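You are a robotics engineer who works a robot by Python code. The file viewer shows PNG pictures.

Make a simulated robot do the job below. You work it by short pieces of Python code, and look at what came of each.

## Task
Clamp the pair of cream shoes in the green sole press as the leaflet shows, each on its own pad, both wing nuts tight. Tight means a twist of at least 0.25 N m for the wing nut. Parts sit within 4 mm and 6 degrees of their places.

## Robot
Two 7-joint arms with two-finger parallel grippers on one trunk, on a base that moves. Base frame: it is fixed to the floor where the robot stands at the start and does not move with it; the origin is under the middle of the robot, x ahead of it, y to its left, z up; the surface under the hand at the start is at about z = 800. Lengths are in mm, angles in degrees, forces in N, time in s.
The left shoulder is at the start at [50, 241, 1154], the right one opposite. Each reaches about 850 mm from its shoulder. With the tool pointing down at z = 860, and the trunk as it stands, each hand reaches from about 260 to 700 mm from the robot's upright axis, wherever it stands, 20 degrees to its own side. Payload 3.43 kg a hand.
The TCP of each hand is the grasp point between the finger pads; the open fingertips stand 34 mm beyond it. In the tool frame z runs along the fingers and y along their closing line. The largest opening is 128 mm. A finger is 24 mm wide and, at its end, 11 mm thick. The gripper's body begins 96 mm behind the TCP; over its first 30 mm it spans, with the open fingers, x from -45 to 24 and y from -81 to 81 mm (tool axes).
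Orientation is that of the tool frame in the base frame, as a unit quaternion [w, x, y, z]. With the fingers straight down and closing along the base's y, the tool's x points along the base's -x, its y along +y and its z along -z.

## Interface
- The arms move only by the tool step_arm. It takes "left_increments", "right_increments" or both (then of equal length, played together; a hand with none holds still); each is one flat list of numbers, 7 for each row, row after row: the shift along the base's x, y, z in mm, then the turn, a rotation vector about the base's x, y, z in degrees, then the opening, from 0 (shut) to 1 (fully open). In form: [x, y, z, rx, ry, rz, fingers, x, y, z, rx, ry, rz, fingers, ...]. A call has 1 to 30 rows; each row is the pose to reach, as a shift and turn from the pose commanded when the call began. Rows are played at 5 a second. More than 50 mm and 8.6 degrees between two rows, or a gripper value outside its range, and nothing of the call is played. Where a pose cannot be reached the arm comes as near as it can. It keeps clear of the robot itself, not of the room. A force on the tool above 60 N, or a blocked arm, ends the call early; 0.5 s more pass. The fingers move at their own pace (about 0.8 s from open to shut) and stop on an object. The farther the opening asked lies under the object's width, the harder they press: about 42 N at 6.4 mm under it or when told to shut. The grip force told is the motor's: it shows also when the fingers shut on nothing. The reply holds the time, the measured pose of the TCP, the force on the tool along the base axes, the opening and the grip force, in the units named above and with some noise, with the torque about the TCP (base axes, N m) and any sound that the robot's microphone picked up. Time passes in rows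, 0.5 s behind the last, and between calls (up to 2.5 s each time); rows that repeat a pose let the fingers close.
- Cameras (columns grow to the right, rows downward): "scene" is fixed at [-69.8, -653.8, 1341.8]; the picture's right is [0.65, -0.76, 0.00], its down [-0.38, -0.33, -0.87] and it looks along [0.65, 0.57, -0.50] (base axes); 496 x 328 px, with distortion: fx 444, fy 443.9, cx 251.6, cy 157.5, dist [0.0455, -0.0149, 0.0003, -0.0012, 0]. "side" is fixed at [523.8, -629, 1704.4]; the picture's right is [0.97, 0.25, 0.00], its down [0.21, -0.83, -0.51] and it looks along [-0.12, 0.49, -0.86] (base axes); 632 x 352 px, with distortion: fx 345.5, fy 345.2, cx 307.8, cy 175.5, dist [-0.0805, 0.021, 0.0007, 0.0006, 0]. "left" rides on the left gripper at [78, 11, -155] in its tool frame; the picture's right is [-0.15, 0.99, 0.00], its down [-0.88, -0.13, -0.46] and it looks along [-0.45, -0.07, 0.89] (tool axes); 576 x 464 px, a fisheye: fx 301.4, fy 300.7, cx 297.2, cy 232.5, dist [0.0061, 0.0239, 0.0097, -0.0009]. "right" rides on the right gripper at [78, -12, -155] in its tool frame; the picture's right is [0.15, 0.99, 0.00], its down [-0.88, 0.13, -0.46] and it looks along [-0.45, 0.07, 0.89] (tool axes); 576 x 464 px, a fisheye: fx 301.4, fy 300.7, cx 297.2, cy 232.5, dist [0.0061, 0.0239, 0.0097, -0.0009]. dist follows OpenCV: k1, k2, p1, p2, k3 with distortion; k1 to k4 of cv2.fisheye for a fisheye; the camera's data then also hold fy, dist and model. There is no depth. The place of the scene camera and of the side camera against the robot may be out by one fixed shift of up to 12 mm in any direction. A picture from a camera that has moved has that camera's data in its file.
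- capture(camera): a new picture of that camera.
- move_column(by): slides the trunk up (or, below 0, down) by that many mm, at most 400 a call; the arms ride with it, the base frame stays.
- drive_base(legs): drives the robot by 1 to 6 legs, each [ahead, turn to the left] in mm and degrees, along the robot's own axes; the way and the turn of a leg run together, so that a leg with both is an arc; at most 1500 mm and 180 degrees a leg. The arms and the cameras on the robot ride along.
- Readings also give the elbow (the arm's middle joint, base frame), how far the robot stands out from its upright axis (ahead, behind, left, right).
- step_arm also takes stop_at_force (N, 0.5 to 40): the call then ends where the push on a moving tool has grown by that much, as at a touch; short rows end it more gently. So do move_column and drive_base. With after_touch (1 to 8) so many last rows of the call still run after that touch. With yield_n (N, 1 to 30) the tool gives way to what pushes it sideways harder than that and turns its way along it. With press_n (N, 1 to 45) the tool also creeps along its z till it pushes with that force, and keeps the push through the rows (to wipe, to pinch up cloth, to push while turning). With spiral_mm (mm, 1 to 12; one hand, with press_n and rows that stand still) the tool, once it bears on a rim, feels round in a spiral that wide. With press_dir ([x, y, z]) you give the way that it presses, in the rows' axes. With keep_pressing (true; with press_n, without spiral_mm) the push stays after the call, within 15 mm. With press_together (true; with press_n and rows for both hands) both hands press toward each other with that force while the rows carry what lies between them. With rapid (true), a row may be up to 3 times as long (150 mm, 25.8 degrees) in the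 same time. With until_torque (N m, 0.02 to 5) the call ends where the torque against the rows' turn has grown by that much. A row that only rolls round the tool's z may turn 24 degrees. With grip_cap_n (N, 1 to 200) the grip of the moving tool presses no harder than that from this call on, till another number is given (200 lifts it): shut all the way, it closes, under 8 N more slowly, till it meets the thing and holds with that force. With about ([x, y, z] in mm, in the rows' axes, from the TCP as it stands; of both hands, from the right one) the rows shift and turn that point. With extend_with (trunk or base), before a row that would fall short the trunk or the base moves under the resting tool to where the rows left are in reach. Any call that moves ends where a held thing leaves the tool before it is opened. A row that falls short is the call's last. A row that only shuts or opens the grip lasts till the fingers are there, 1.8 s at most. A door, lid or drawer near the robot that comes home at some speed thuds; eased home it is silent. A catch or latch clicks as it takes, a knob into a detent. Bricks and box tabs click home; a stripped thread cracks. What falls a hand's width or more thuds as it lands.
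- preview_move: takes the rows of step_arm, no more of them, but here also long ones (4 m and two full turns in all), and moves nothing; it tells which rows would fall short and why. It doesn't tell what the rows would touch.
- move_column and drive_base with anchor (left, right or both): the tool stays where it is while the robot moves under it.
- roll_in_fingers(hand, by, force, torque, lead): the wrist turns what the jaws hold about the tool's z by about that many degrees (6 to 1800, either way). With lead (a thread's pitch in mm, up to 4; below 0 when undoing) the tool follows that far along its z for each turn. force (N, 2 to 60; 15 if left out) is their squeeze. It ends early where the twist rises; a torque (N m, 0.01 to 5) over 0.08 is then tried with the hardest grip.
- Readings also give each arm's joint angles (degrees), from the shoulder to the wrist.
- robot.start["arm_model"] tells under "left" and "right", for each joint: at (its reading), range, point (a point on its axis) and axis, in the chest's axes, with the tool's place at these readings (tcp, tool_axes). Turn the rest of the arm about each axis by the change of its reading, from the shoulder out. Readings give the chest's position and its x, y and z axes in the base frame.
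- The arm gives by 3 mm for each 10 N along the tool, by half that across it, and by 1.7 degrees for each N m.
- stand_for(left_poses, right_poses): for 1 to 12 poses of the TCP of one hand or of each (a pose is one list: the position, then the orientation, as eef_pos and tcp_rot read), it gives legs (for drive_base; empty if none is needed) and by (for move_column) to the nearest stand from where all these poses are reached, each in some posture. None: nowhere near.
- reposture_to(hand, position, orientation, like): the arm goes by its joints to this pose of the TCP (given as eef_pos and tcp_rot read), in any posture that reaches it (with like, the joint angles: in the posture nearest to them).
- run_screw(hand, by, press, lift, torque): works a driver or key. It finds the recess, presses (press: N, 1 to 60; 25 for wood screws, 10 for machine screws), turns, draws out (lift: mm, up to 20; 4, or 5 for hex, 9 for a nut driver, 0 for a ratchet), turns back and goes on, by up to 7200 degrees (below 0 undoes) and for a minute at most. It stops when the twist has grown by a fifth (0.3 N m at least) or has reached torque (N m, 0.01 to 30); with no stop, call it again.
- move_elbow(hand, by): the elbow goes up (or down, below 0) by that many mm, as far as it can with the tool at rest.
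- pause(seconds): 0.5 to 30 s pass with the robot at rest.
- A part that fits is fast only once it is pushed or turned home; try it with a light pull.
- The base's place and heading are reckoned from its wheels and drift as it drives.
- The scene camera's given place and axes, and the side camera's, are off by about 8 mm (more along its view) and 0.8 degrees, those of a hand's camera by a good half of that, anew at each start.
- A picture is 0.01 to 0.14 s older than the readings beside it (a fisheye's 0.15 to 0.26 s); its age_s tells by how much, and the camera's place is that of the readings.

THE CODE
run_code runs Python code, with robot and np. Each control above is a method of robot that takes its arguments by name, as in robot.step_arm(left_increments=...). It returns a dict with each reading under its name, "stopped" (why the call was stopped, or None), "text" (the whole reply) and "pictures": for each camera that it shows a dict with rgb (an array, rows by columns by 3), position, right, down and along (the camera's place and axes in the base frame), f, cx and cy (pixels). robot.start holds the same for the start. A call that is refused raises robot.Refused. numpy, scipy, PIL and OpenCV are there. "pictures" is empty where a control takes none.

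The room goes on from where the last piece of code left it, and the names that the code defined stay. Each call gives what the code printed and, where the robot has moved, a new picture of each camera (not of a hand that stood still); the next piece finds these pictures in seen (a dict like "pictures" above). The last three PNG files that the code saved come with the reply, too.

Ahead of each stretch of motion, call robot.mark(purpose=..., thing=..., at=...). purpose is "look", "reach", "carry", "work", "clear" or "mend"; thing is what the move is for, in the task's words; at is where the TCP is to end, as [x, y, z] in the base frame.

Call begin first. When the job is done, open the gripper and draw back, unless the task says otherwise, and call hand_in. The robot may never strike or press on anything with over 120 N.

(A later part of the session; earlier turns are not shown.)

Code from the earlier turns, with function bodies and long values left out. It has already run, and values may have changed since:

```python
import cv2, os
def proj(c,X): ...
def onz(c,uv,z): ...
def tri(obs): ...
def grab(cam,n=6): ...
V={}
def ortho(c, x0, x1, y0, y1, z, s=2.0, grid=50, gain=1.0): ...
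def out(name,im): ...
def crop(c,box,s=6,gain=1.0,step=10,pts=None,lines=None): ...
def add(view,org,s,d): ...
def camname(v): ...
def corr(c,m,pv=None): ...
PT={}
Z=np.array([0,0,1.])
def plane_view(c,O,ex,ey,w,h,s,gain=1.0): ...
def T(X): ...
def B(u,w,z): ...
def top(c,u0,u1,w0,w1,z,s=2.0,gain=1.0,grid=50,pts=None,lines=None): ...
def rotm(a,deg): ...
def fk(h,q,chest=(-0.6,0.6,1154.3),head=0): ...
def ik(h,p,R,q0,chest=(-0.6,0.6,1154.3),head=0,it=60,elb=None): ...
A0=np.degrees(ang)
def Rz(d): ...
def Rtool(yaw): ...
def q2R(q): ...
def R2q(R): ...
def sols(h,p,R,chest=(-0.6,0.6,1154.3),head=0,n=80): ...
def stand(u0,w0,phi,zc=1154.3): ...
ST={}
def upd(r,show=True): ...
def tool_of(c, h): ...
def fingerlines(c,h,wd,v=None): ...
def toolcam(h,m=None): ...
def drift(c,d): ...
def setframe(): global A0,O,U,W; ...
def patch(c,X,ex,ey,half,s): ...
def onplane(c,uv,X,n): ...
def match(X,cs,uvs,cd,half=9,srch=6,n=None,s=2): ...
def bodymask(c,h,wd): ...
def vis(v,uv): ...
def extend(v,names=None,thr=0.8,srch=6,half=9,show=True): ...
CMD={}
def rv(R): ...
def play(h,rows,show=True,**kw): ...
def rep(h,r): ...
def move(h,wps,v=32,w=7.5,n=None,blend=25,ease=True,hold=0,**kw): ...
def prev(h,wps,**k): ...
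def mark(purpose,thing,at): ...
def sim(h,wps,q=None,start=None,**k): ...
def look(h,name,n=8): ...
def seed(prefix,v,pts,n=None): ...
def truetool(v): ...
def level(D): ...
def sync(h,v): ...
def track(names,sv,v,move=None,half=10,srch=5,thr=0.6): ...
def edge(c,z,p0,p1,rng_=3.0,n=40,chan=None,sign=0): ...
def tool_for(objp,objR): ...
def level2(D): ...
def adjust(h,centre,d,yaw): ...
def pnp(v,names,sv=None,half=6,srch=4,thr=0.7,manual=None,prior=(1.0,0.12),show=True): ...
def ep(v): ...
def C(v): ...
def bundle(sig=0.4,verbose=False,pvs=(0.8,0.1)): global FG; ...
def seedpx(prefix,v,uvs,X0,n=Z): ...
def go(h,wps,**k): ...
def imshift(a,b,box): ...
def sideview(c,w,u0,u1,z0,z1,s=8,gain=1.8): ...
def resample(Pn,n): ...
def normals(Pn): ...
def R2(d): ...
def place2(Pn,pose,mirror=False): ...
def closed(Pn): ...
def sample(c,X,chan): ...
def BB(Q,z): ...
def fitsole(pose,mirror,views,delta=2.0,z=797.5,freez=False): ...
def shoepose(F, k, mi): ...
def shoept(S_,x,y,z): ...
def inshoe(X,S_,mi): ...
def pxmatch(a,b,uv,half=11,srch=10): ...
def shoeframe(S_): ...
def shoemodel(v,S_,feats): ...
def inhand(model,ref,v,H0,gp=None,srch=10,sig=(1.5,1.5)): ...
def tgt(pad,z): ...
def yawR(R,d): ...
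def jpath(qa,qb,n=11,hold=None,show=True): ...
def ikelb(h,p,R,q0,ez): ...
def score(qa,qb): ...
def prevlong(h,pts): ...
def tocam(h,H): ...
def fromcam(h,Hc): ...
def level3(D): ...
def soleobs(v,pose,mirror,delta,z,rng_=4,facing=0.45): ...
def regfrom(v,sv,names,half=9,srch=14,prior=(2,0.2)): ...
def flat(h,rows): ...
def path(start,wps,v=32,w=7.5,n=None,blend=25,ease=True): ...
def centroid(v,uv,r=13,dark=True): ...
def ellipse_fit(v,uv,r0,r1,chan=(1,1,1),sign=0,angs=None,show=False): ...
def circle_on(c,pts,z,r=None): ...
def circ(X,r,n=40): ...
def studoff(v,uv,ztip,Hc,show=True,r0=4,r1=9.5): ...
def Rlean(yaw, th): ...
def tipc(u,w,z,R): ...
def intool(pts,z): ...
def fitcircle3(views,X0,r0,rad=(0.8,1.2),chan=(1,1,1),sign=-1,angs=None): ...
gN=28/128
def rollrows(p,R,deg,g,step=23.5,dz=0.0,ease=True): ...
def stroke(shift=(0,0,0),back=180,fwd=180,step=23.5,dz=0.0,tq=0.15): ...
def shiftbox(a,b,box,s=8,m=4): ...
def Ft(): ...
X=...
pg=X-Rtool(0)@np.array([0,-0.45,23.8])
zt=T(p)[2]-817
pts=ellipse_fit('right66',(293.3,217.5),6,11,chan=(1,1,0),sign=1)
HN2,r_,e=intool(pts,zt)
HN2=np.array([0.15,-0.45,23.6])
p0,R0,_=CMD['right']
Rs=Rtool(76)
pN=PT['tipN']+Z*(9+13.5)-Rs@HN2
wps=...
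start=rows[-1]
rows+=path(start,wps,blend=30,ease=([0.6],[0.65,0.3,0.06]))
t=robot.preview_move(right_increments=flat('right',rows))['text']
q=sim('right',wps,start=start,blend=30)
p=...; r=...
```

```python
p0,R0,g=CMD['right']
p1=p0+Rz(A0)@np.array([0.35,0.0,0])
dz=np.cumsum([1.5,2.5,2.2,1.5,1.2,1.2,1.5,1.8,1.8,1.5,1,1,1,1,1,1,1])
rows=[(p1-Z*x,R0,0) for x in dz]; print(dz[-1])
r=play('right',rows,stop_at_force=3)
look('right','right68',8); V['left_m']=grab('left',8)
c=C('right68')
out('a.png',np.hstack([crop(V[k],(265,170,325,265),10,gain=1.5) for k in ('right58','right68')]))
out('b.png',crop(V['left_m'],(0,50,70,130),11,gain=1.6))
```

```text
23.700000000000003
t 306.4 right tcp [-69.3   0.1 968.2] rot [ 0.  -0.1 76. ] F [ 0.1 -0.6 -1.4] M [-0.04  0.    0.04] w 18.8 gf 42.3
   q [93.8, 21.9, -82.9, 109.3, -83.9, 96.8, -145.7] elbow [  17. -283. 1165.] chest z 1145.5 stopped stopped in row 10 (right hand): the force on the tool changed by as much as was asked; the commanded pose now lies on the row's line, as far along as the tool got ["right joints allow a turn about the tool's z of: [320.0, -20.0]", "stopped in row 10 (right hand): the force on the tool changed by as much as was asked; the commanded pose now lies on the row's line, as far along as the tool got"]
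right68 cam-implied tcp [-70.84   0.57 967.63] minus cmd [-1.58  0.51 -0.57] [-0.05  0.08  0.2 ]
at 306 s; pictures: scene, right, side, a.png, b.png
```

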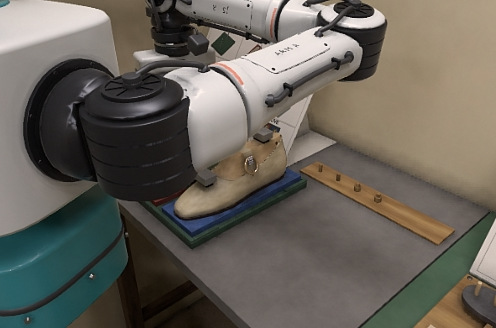

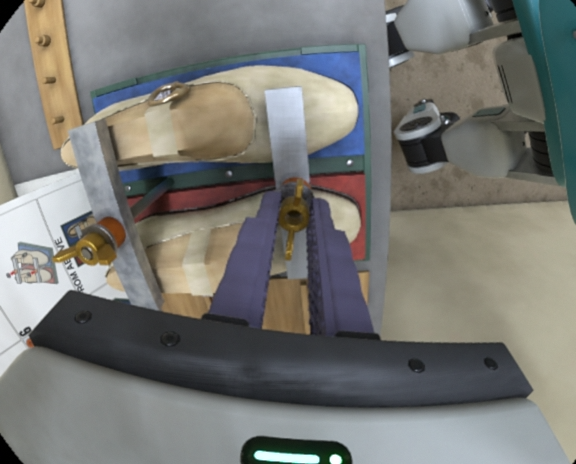

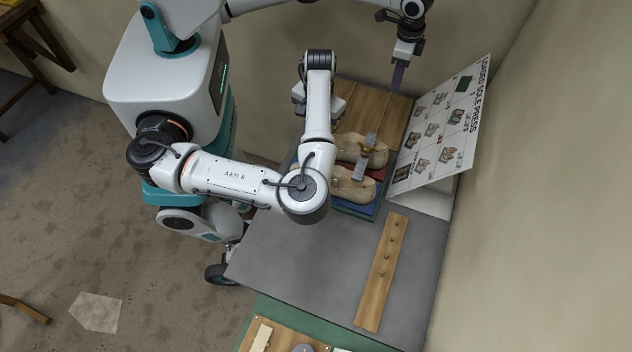

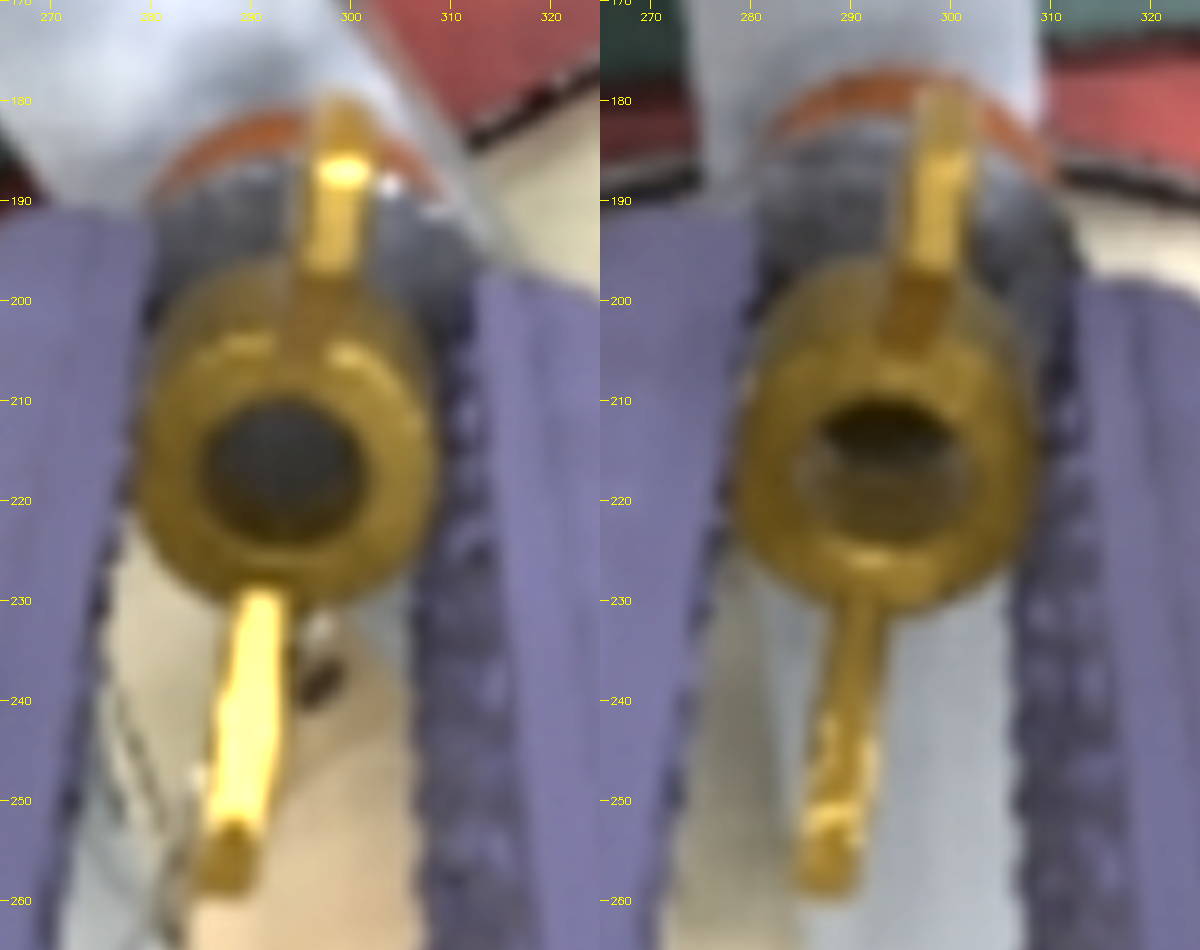

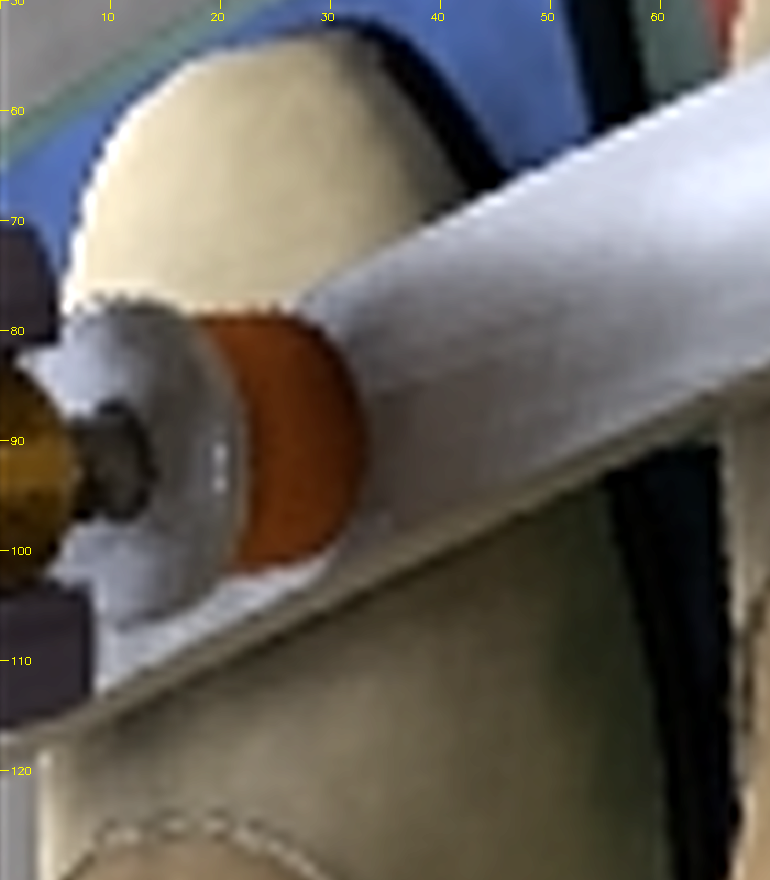

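```python
ims=[]; c=C('right68')
obs=pnp('right68',['scN','scM','scF','pNR','pFR','eNR'],manual={},prior=(1.2,0.15)); c=C('right68')
for k in ['tipF','scN','scM','scF','pNR','pFR','pNL','eNR']:
    uv=proj(c,PT[k])[0]; x0,y0=np.round(uv-10).astype(int)
    im=crop(c,(x0,y0,x0+20,y0+20),14,gain=1.3,step=5,pts=uv); cv2.putText(im,k,(100,270),0,0.6,(0,255,0),1); ims.append(im)
out('a.png',np.vstack([np.hstack(ims[:4]),np.hstack(ims[4:])]))
p,R=truetool('right68'); print('hole',T(p+R@HN2),'bottom',T(p+R@(HN2+[0,0,13.5])))
out('b.png',crop(c,(265,160,325,240),13,gain=1.6,lines=[proj(c,circ(PT['tipN'],4)),proj(c,circ(B(-69.9,0,917.6),15)),proj(c,circ(B(-69.9,0,897.5),12.6))]))
```

```text
right68 tcp [-70.9    0.61 968.74] rot [-0.   -0.01 76.25] pv [-0.04  0.6  -0.97  0.02  0.04 -0.09] {'scM': [0.1, 0.5], 'scF': [0.0, -0.5], 'pNR': [0.1, -0.2], 'pFR': [-0.2, 0.3]}
hole [-70.49386735   0.35844852 945.14286832] bottom [-70.49183763   0.35890834 931.64286848]
at 306 s; pictures: a.png, b.png
```

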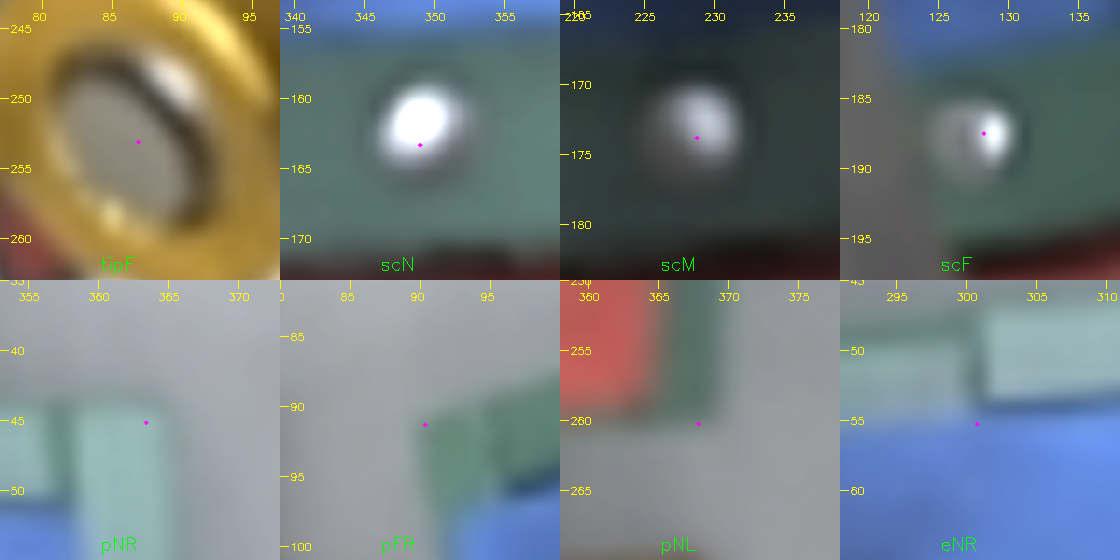

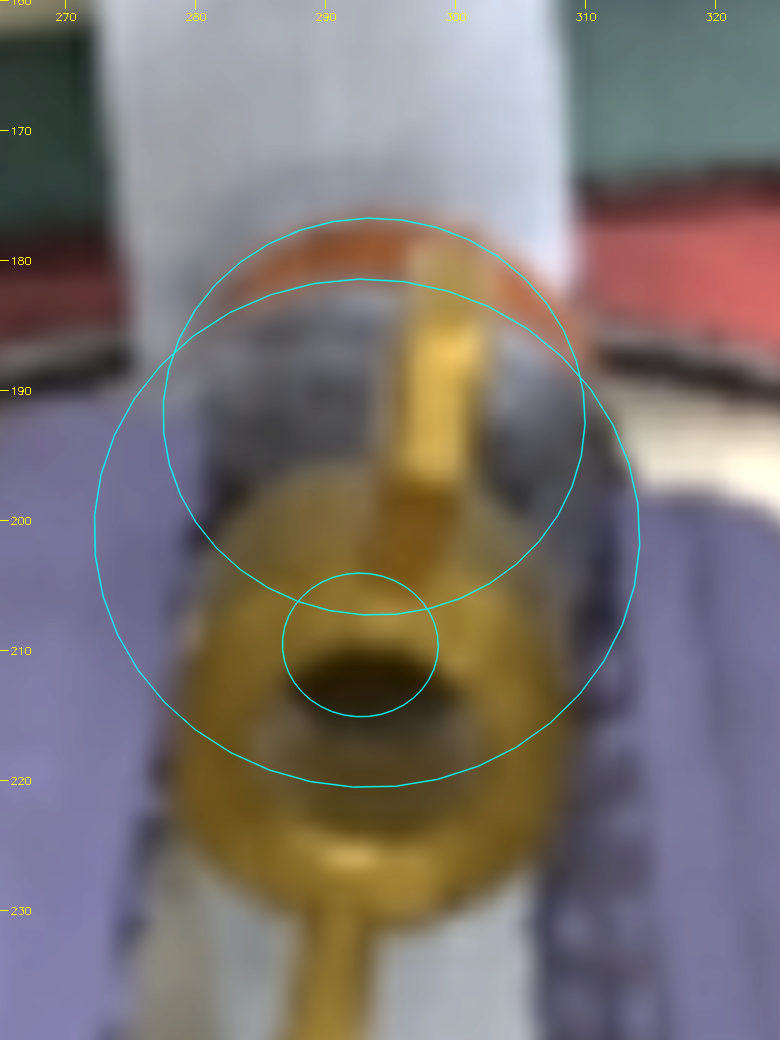

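```python
man68={k:np.array(v) for k,v in dict(tipF=(85.7,253.3),scN=(349.4,162.6),scM=(228.3,173.3),scF=(127.3,188.0),pNR=(365.3,43.7),pFR=(89.4,90.3),pNL=(369.5,260.5)).items()}
obs=pnp('right68',[],manual=man68,prior=(1.0,0.15)); c=C('right68')
p,R=truetool('right68'); print('hole',T(p+R@HN2),'bottom',T(p+R@(HN2+[0,0,13.5])))
cl=C('left16'); sh=np.array([10.0,92.0])-proj(cl,B(-69.9,0,917.6))[0]; print(sh)
L=[proj(cl,circ(B(-69.9,0,z),r))+sh for z,r in [(917.6,15),(917.6,5.2),(931,9.8)]]
out('a.png',crop(V['left_m'],(-2,70,30,115),22,gain=2.0,lines=L))
out('b.png',crop(V['left_m'],(-2,70,30,115),22,gain=2.0))
```

```text
right68 tcp [-70.12   1.61 966.62] rot [ 0.03 -0.01 76.21] pv [-0.72  0.51  1.4  -0.    0.04 -0.05] {'tipF': [-0.3, 0.2], 'scN': [0.6, 0.1], 'scM': [0.5, 0.1], 'scF': [0.3, -0.7], 'pNR': [-0.8, 0.0], 'pFR': [0.0, 0.2], 'pNL': [-0.6, -0.2]}
hole [-69.72318568   1.36853687 943.02384085] bottom [-69.72492      1.37507922 929.52384254]
[-0.56585957  1.70166485]
at 306 s; pictures: a.png, b.png
```

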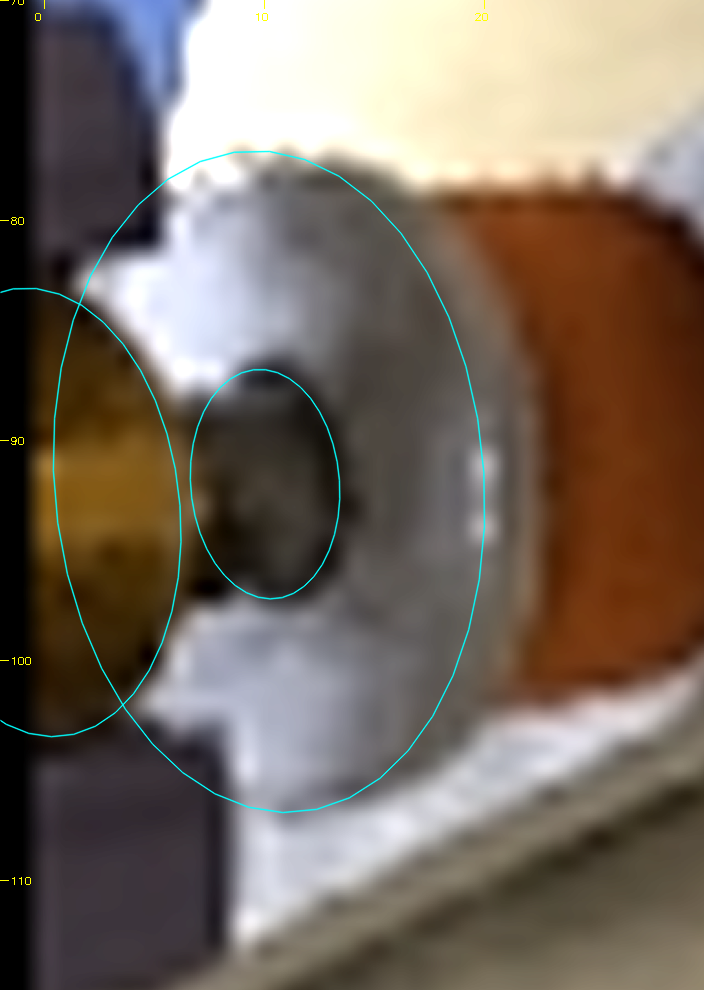

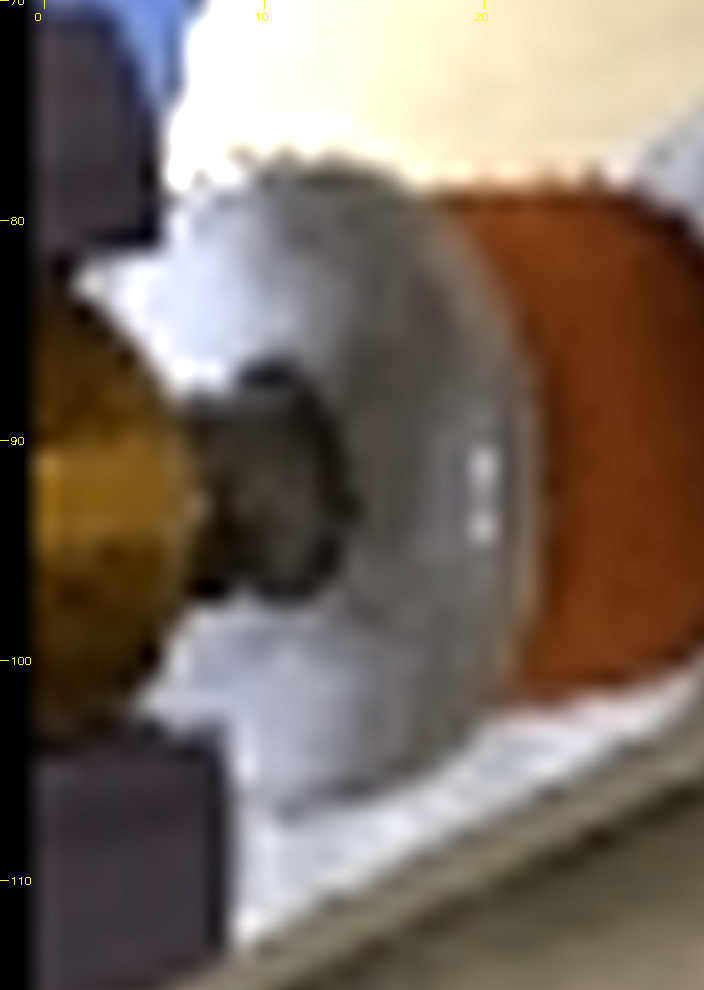

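```python
p0,R0,g=CMD['right']
p1=p0+Rz(A0)@np.array([0.0,-1.0,0])
dz=np.cumsum([-0.3,0.5,1,1.2,1.2,1.2,1,1,1,1,1,1,1])
rows=[(p1-Z*x,R0,0) for x in dz]; print(dz[-1])
r=play('right',rows,stop_at_force=3.5)
look('right','right69',8); V['left_m']=grab('left',8)
out('a.png',np.hstack([crop(V[k],(265,170,325,265),10,gain=1.5) for k in ('right58','right69')]))
out('b.png',crop(V['left_m'],(0,60,50,120),14,gain=1.8))
```

```text
11.8
t 309.1 right tcp [-69.    0.8 959.7] rot [-0.1 -0.1 76. ] F [ 2.1 -1.1  0.8] M [-0.11 -0.03 -0.02] w 18.8 gf 42.3
   q [93.0, 22.0, -83.5, 109.6, -84.8, 96.3, -145.6] elbow [  15. -286. 1164.] chest z 1145.5 stopped stopped in row 11 (right hand): the force on the tool changed by as much as was asked; the commanded pose now lies on the row's line, as far along as the tool got ["right joints allow a turn about the tool's z of: [320.0, -20.0]", "stopped in row 11 (right hand): the force on the tool changed by as much as was asked; the commanded pose now lies on the row's line, as far along as the tool got"]
right69 cam-implied tcp [-70.03   0.48 960.75] minus cmd [-1.07 -0.32  1.05] [ 0.03  0.08 -0.01]
at 309 s; pictures: scene, right, side, a.png, b.png
```

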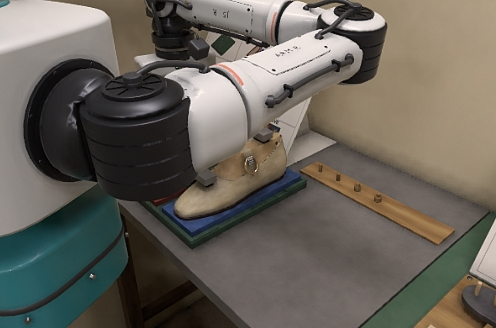

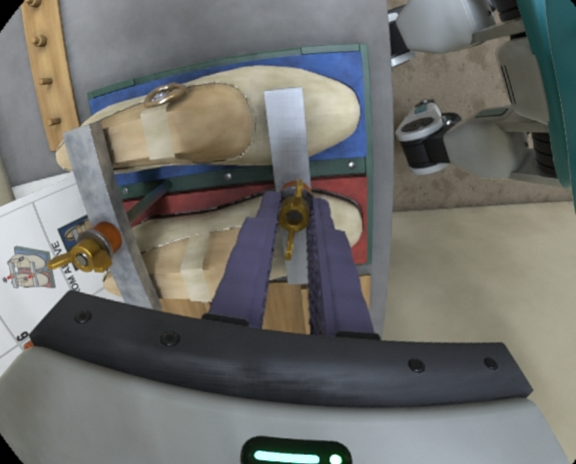

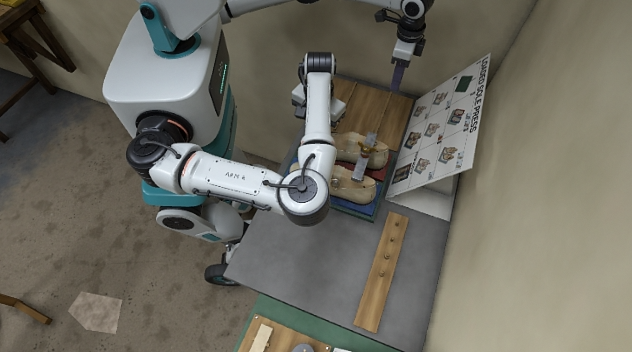

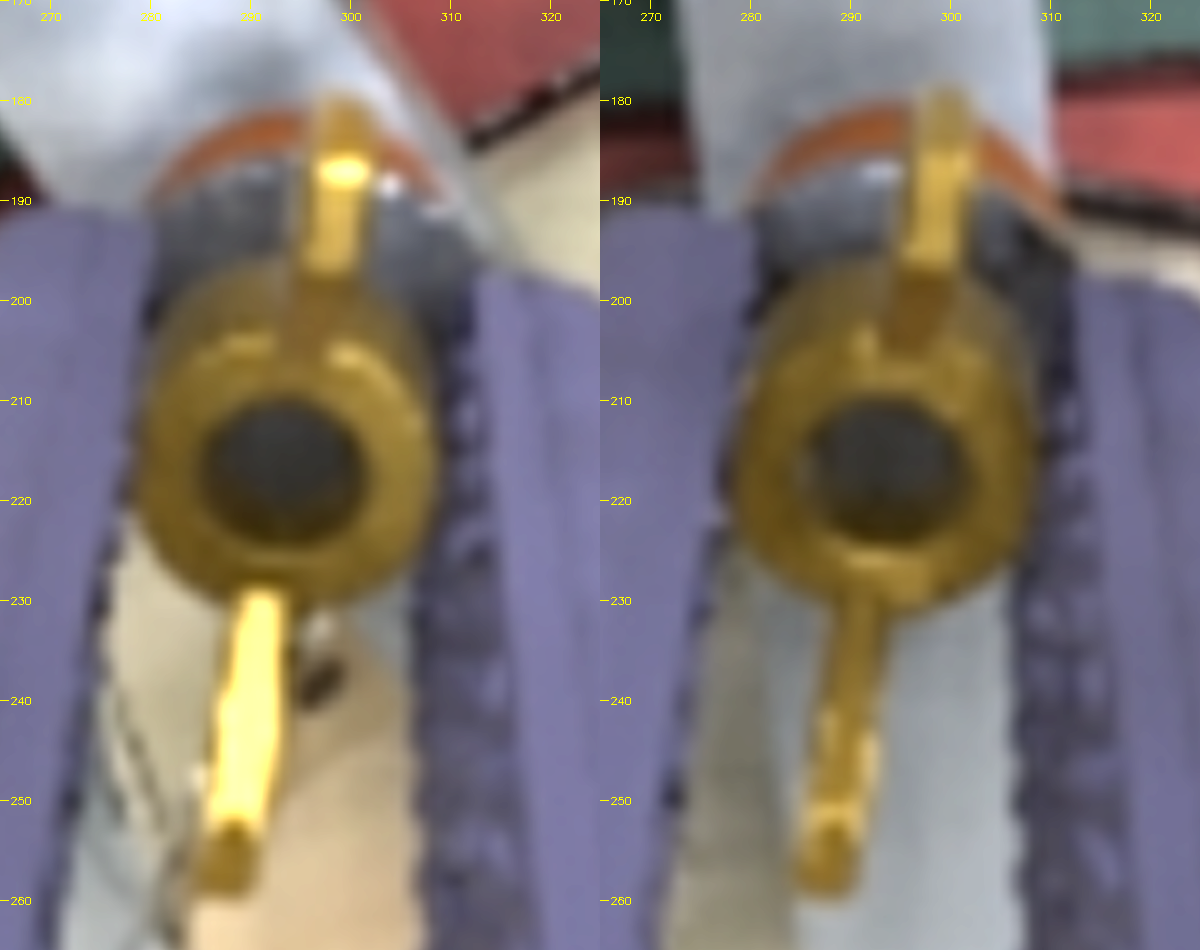

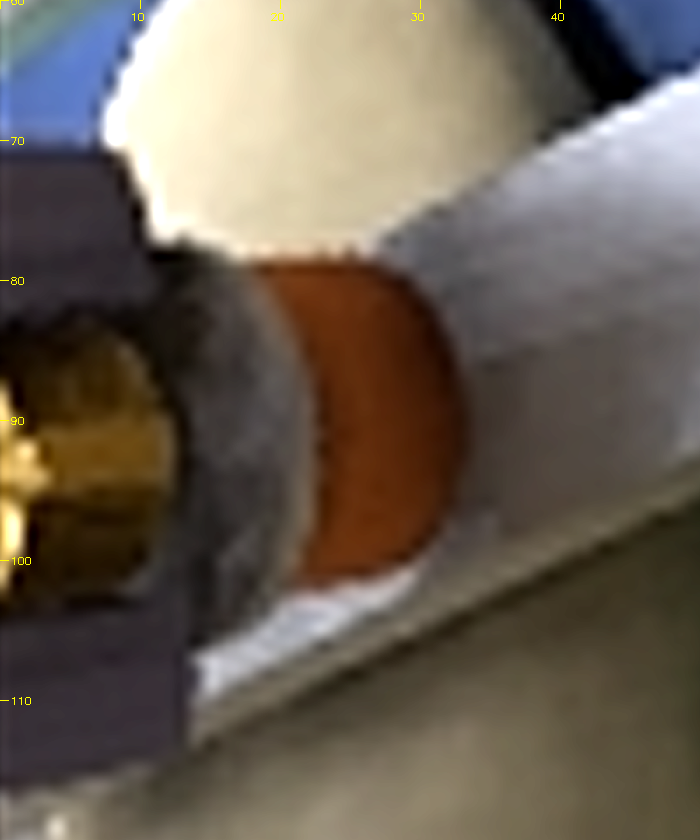

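```python
mark('work','second wing nut',B(-69.8,0,955))
p0,R0,_=CMD['right']
p1=p0+Rz(A0)@np.array([0.25,-0.1,0])
rows=rollrows(p1,R0,300,0); print(len(rows))
t=robot.preview_move(right_increments=flat('right',rows))['text']; print(t)
if 'every row is in reach' in t:
    r=play('right',rows,press_n=4,until_torque=0.25)
    look('right','right70',8); V['left_m1']=grab('left',8)
    out('a.png',np.hstack([crop(V[k],(265,170,325,265),10,gain=1.5) for k in ('right59','right70')]))
    out('b.png',crop(V['left_m1'],(0,60,50,120),14,gain=1.8))
```

```text
15
every row is in reach
t 312.7 right tcp [-69.2  -0.4 960.4] rot [  0.1   0.3 135.9] F [ 3.1 -2.5  3.6] M [-0.02 -0.03  0.  ] w 18.8 gf 42.5
   q [100.3, 22.1, -91.4, 109.3, -80.0, 89.4, 153.3] elbow [  12. -290. 1196.] chest z 1145.5 stopped None ["right joints allow a turn about the tool's z of: [20.0, -320.0]"]
right70 cam-implied tcp [-71.16  -0.62 959.9 ] minus cmd [-1.97 -0.19 -0.5 ] [-0.17 -0.02  0.1 ]
at 313 s; pictures: scene, right, side, a.png, b.png
```

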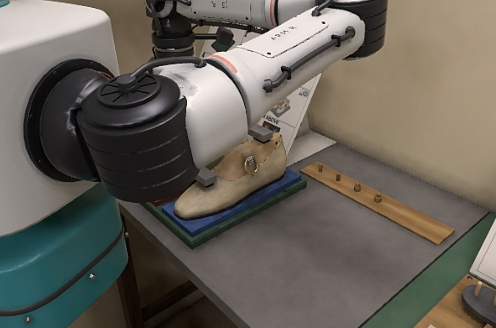

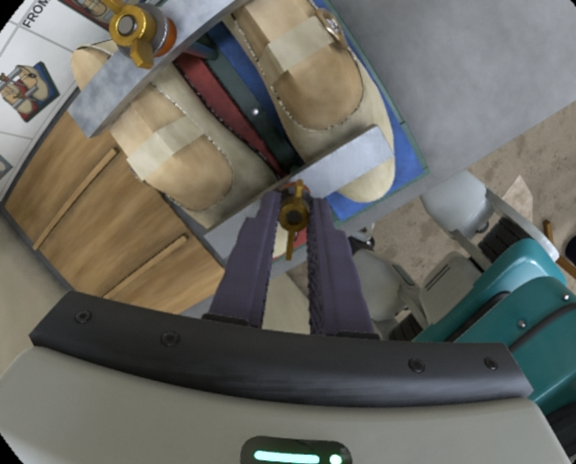

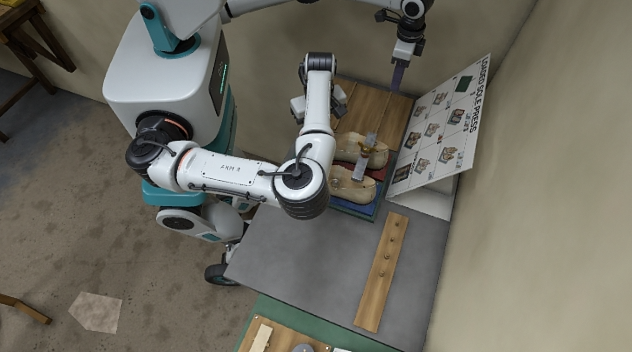

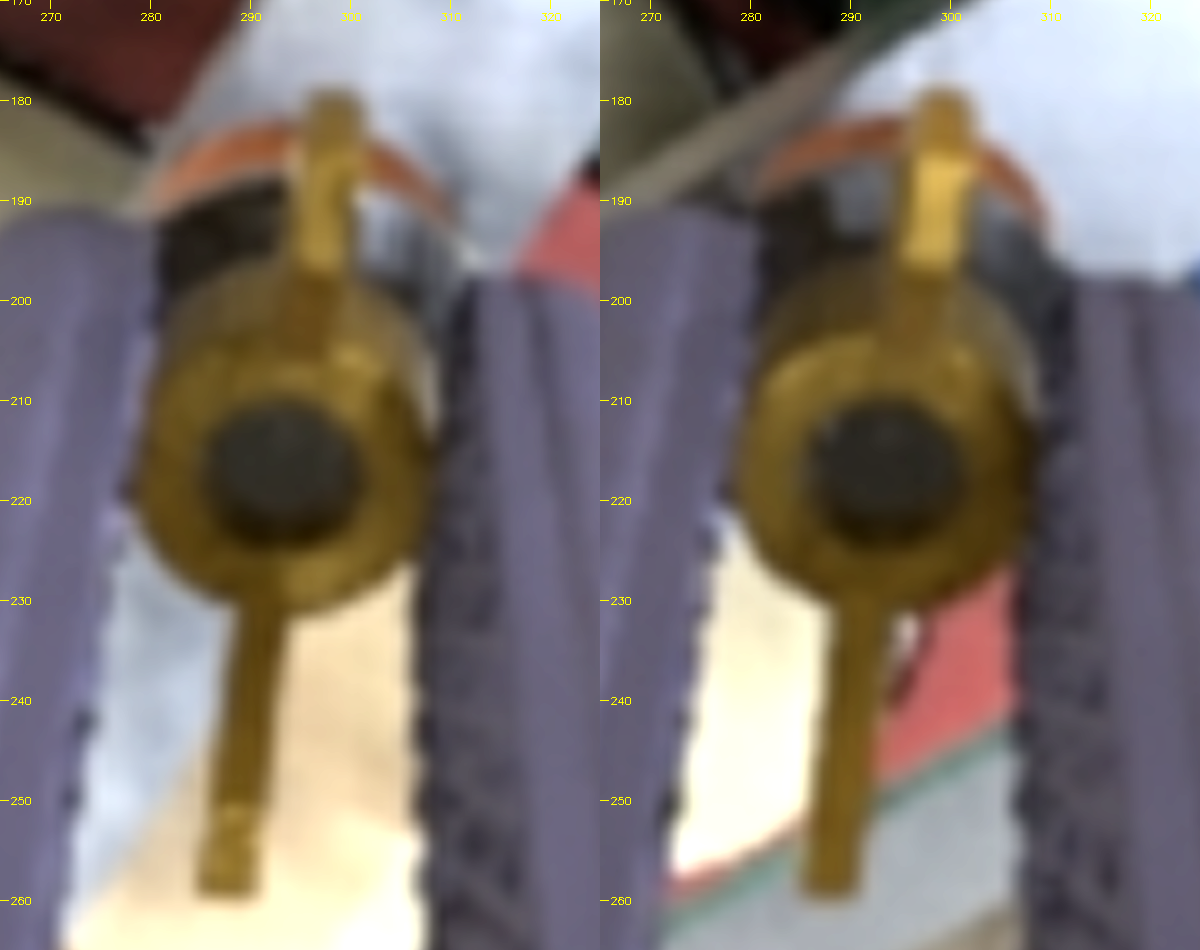

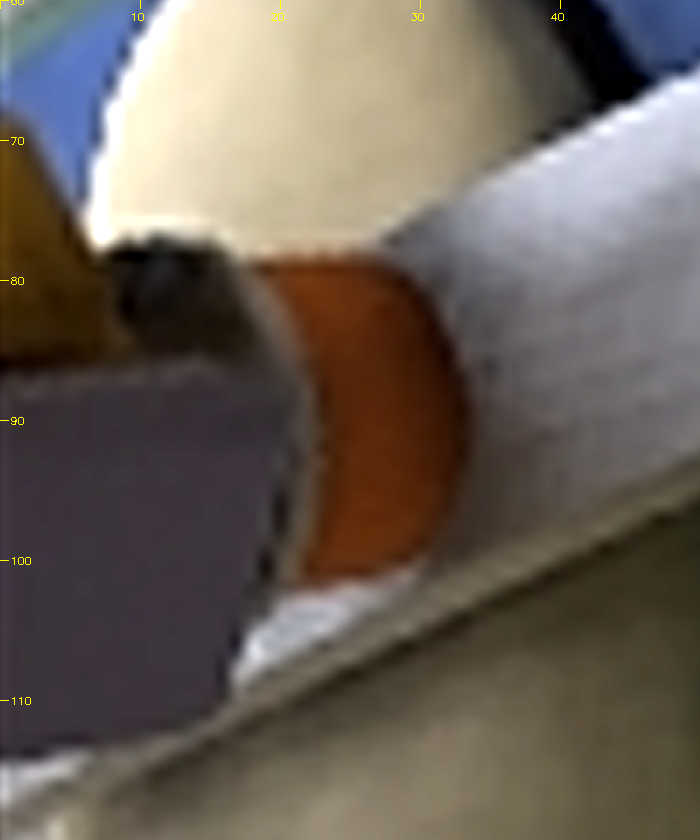

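```python
up=2.4
for i in range(4):
    F=Ft(); sh_=(np.clip(0.1*F[0],-0.5,0.5),np.clip(0.1*F[1],-0.5,0.5),up); up=0
    rows=stroke(shift=sh_,dz=0.75)
    if i==0:
        t=robot.preview_move(right_increments=flat('right',rows))['text']; print(t)
        if 'every row is in reach' not in t: break
    r=play('right',rows,until_torque=0.14)
    if r['stopped']: break
look('right','right71',8); V['left_m2']=grab('left',8)
out('a.png',np.hstack([crop(V[k],(265,170,325,265),10,gain=1.5) for k in ('right61','right71')]))
out('b.png',np.hstack([crop(V[k],(0,60,40,120),14,gain=1.8) for k in ('left_m1','left_m2')]))
```

```text
every row is in reach
t 319.7 right tcp [-69.   -1.5 959.3] rot [ -0.3  -0.  135.8] F [ 4.3 -2.   1.5] M [ 0.02 -0.01  0.06] w 18.8 gf 42.1
   q [100.6, 22.4, -91.4, 109.7, -80.1, 89.3, 153.6] elbow [  12. -292. 1199.] chest z 1142.8 stopped None ["right joints allow a turn about the tool's z of: [20.0, -320.0]"]
t 326.5 right tcp [-69.3  -1.4 959.5] rot [ -0.1  -0.3 135.8] F [ 0.3 -0.9  3.4] M [-0.01  0.04  0.04] w 18.8 gf 42.0
   q [99.8, 22.6, -91.0, 109.8, -80.7, 89.4, 153.8] elbow [  11. -290. 1194.] chest z 1145.6 stopped None ["right joints allow a turn about the tool's z of: [20.0, -320.0]"]
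t 332.6 right tcp [-69.9  -1.6 956.8] rot [  0.2  -0.1 135.9] F [ 2.2 -1.5 -0.3] M [ 0.05 -0.05  0.03] w 18.8 gf 41.8
   q [100.3, 22.7, -91.0, 109.8, -80.1, 89.4, 153.4] elbow [  11. -292. 1192.] chest z 1141.0 stopped None ["right joints allow a turn about the tool's z of: [20.0, -320.0]"]
t 339.4 right tcp [-70.1  -1.5 957. ] rot [  0.1   0.  135.9] F [ 0.3 -0.4  0.3] M [ 0.05 -0.01  0.03] w 18.8 gf 42.1
   q [99.9, 22.6, -90.9, 109.7, -80.5, 89.6, 153.4] elbow [  10. -292. 1192.] chest z 1141.0 stopped None ["right joints allow a turn about the tool's z of: [20.0, -320.0]"]
right71 cam-implied tcp [-70.23   0.   957.09] minus cmd [-2.03  1.13 -2.71] [ 0.26 -0.15  0.13]
at 339 s; pictures: scene, side, a.png, b.png
```

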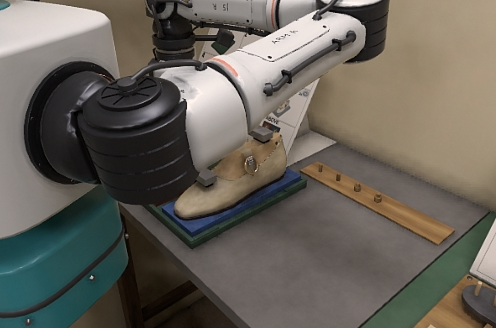

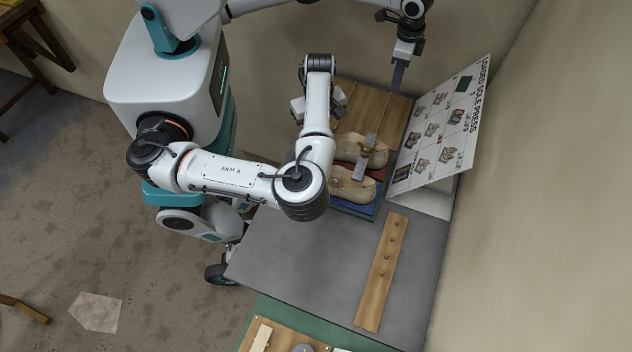

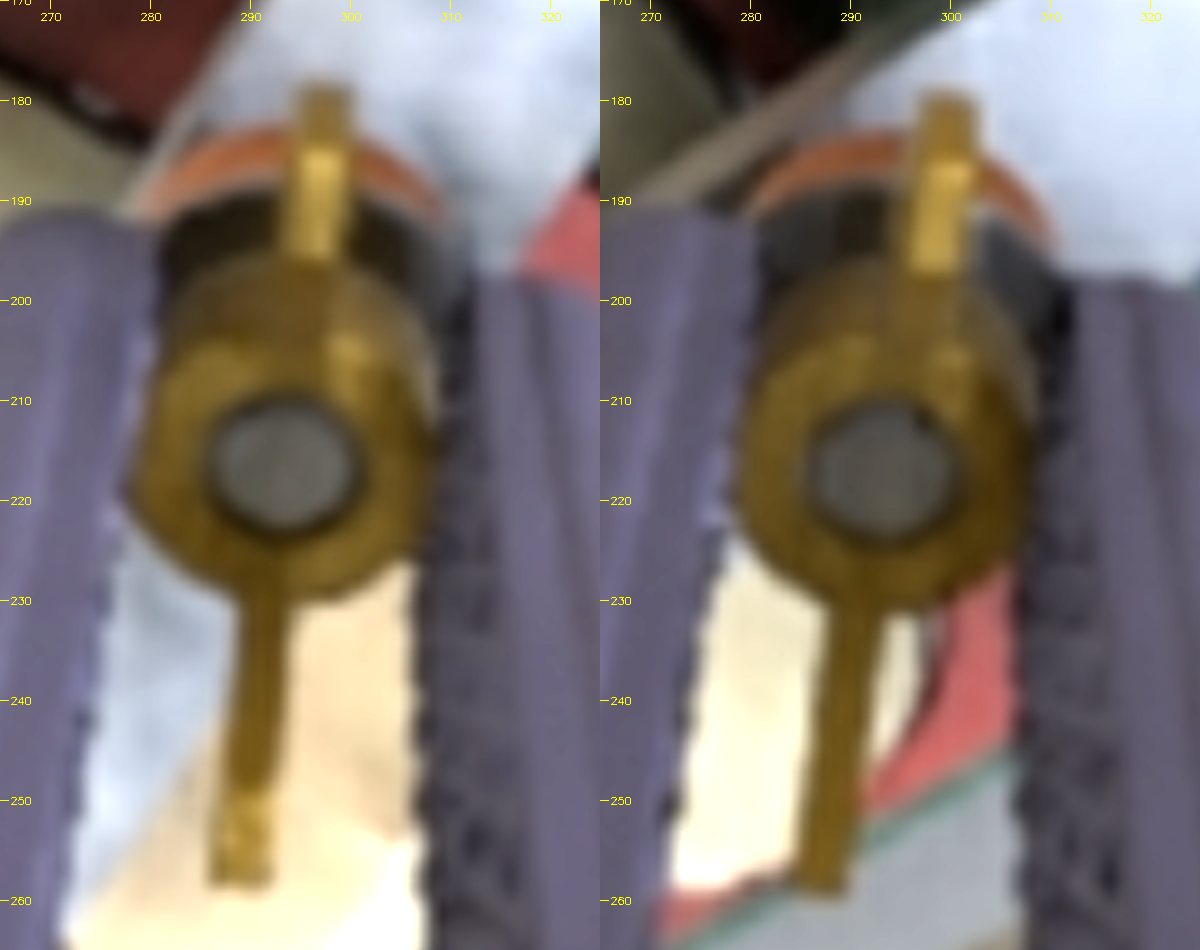

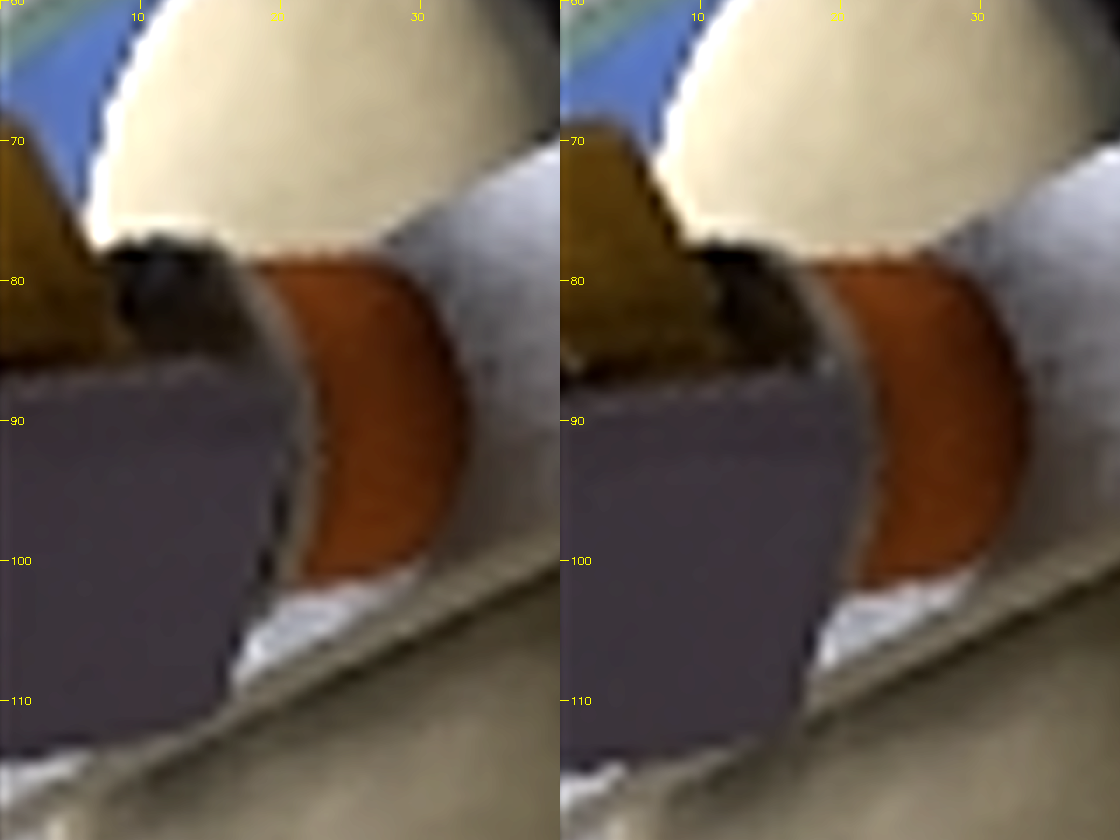

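```python
up=0.4
for i in range(4):
    F=Ft(); sh_=(np.clip(0.1*F[0],-0.5,0.5),np.clip(0.1*F[1],-0.5,0.5),up); up=0
    r=play('right',stroke(shift=sh_,dz=0.75,step=18),until_torque=0.14)
    if r['stopped'] or ST['right_moment'][2]>0.12: break
look('right','right72',8); V['left_m3']=grab('left',8)
out('a.png',np.hstack([crop(V[k],(265,170,325,265),10,gain=1.5) for k in ('right71','right72')]))
out('b.png',np.hstack([crop(V[k],(0,60,40,120),14,gain=1.8) for k in ('left_m2','left_m3')]))
```

```text
t 346.0 right tcp [-69.7  -1.8 957.5] rot [  0.    0.  135.6] F [ 1.5 -1.8  0.3] M [0.04 0.01 0.04] w 18.8 gf 42.3
   q [99.9, 22.6, -91.1, 109.8, -80.5, 89.3, 153.8] elbow [  11. -294. 1194.] chest z 1144.2 stopped None ["right joints allow a turn about the tool's z of: [20.0, -320.0]"]
t 352.7 right tcp [-69.7  -0.9 955.9] rot [  0.2  -0.1 136. ] F [-2.4  1.7  0.3] M [0.01 0.01 0.  ] w 18.8 gf 42.2
   q [99.4, 22.7, -90.8, 109.9, -80.9, 89.4, 153.5] elbow [   9. -291. 1190.] chest z 1144.6 stopped None ["right joints allow a turn about the tool's z of: [20.0, -320.0]"]
t 358.5 right tcp [-69.5  -1.4 955.4] rot [  -0.3    0.1 -127.7] F [ 0.8 -0.3 -0.7] M [-0.01 -0.02 -0.12] w 18.7 gf 42.0
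   q [95.9, 22.5, -86.9, 109.5, -82.7, 93.2, 57.5] elbow [   9. -290. 1173.] chest z 1141.1 stopped stopped in row 19 (right hand): the torque grew by the amount asked; the commanded pose is now the measured one ["right joints allow a turn about the tool's z of: [150.0, -230.0]", 'stopped in row 19 (right hand): the torque grew by the amount asked; the commanded pose is now the measured one']
right72 cam-implied tcp [-69.26  -1.18 955.81] minus cmd [0.2  0.2  0.41] [ 0.13 -0.05  0.05]
at 359 s; pictures: scene, right, side, a.png, b.png
```

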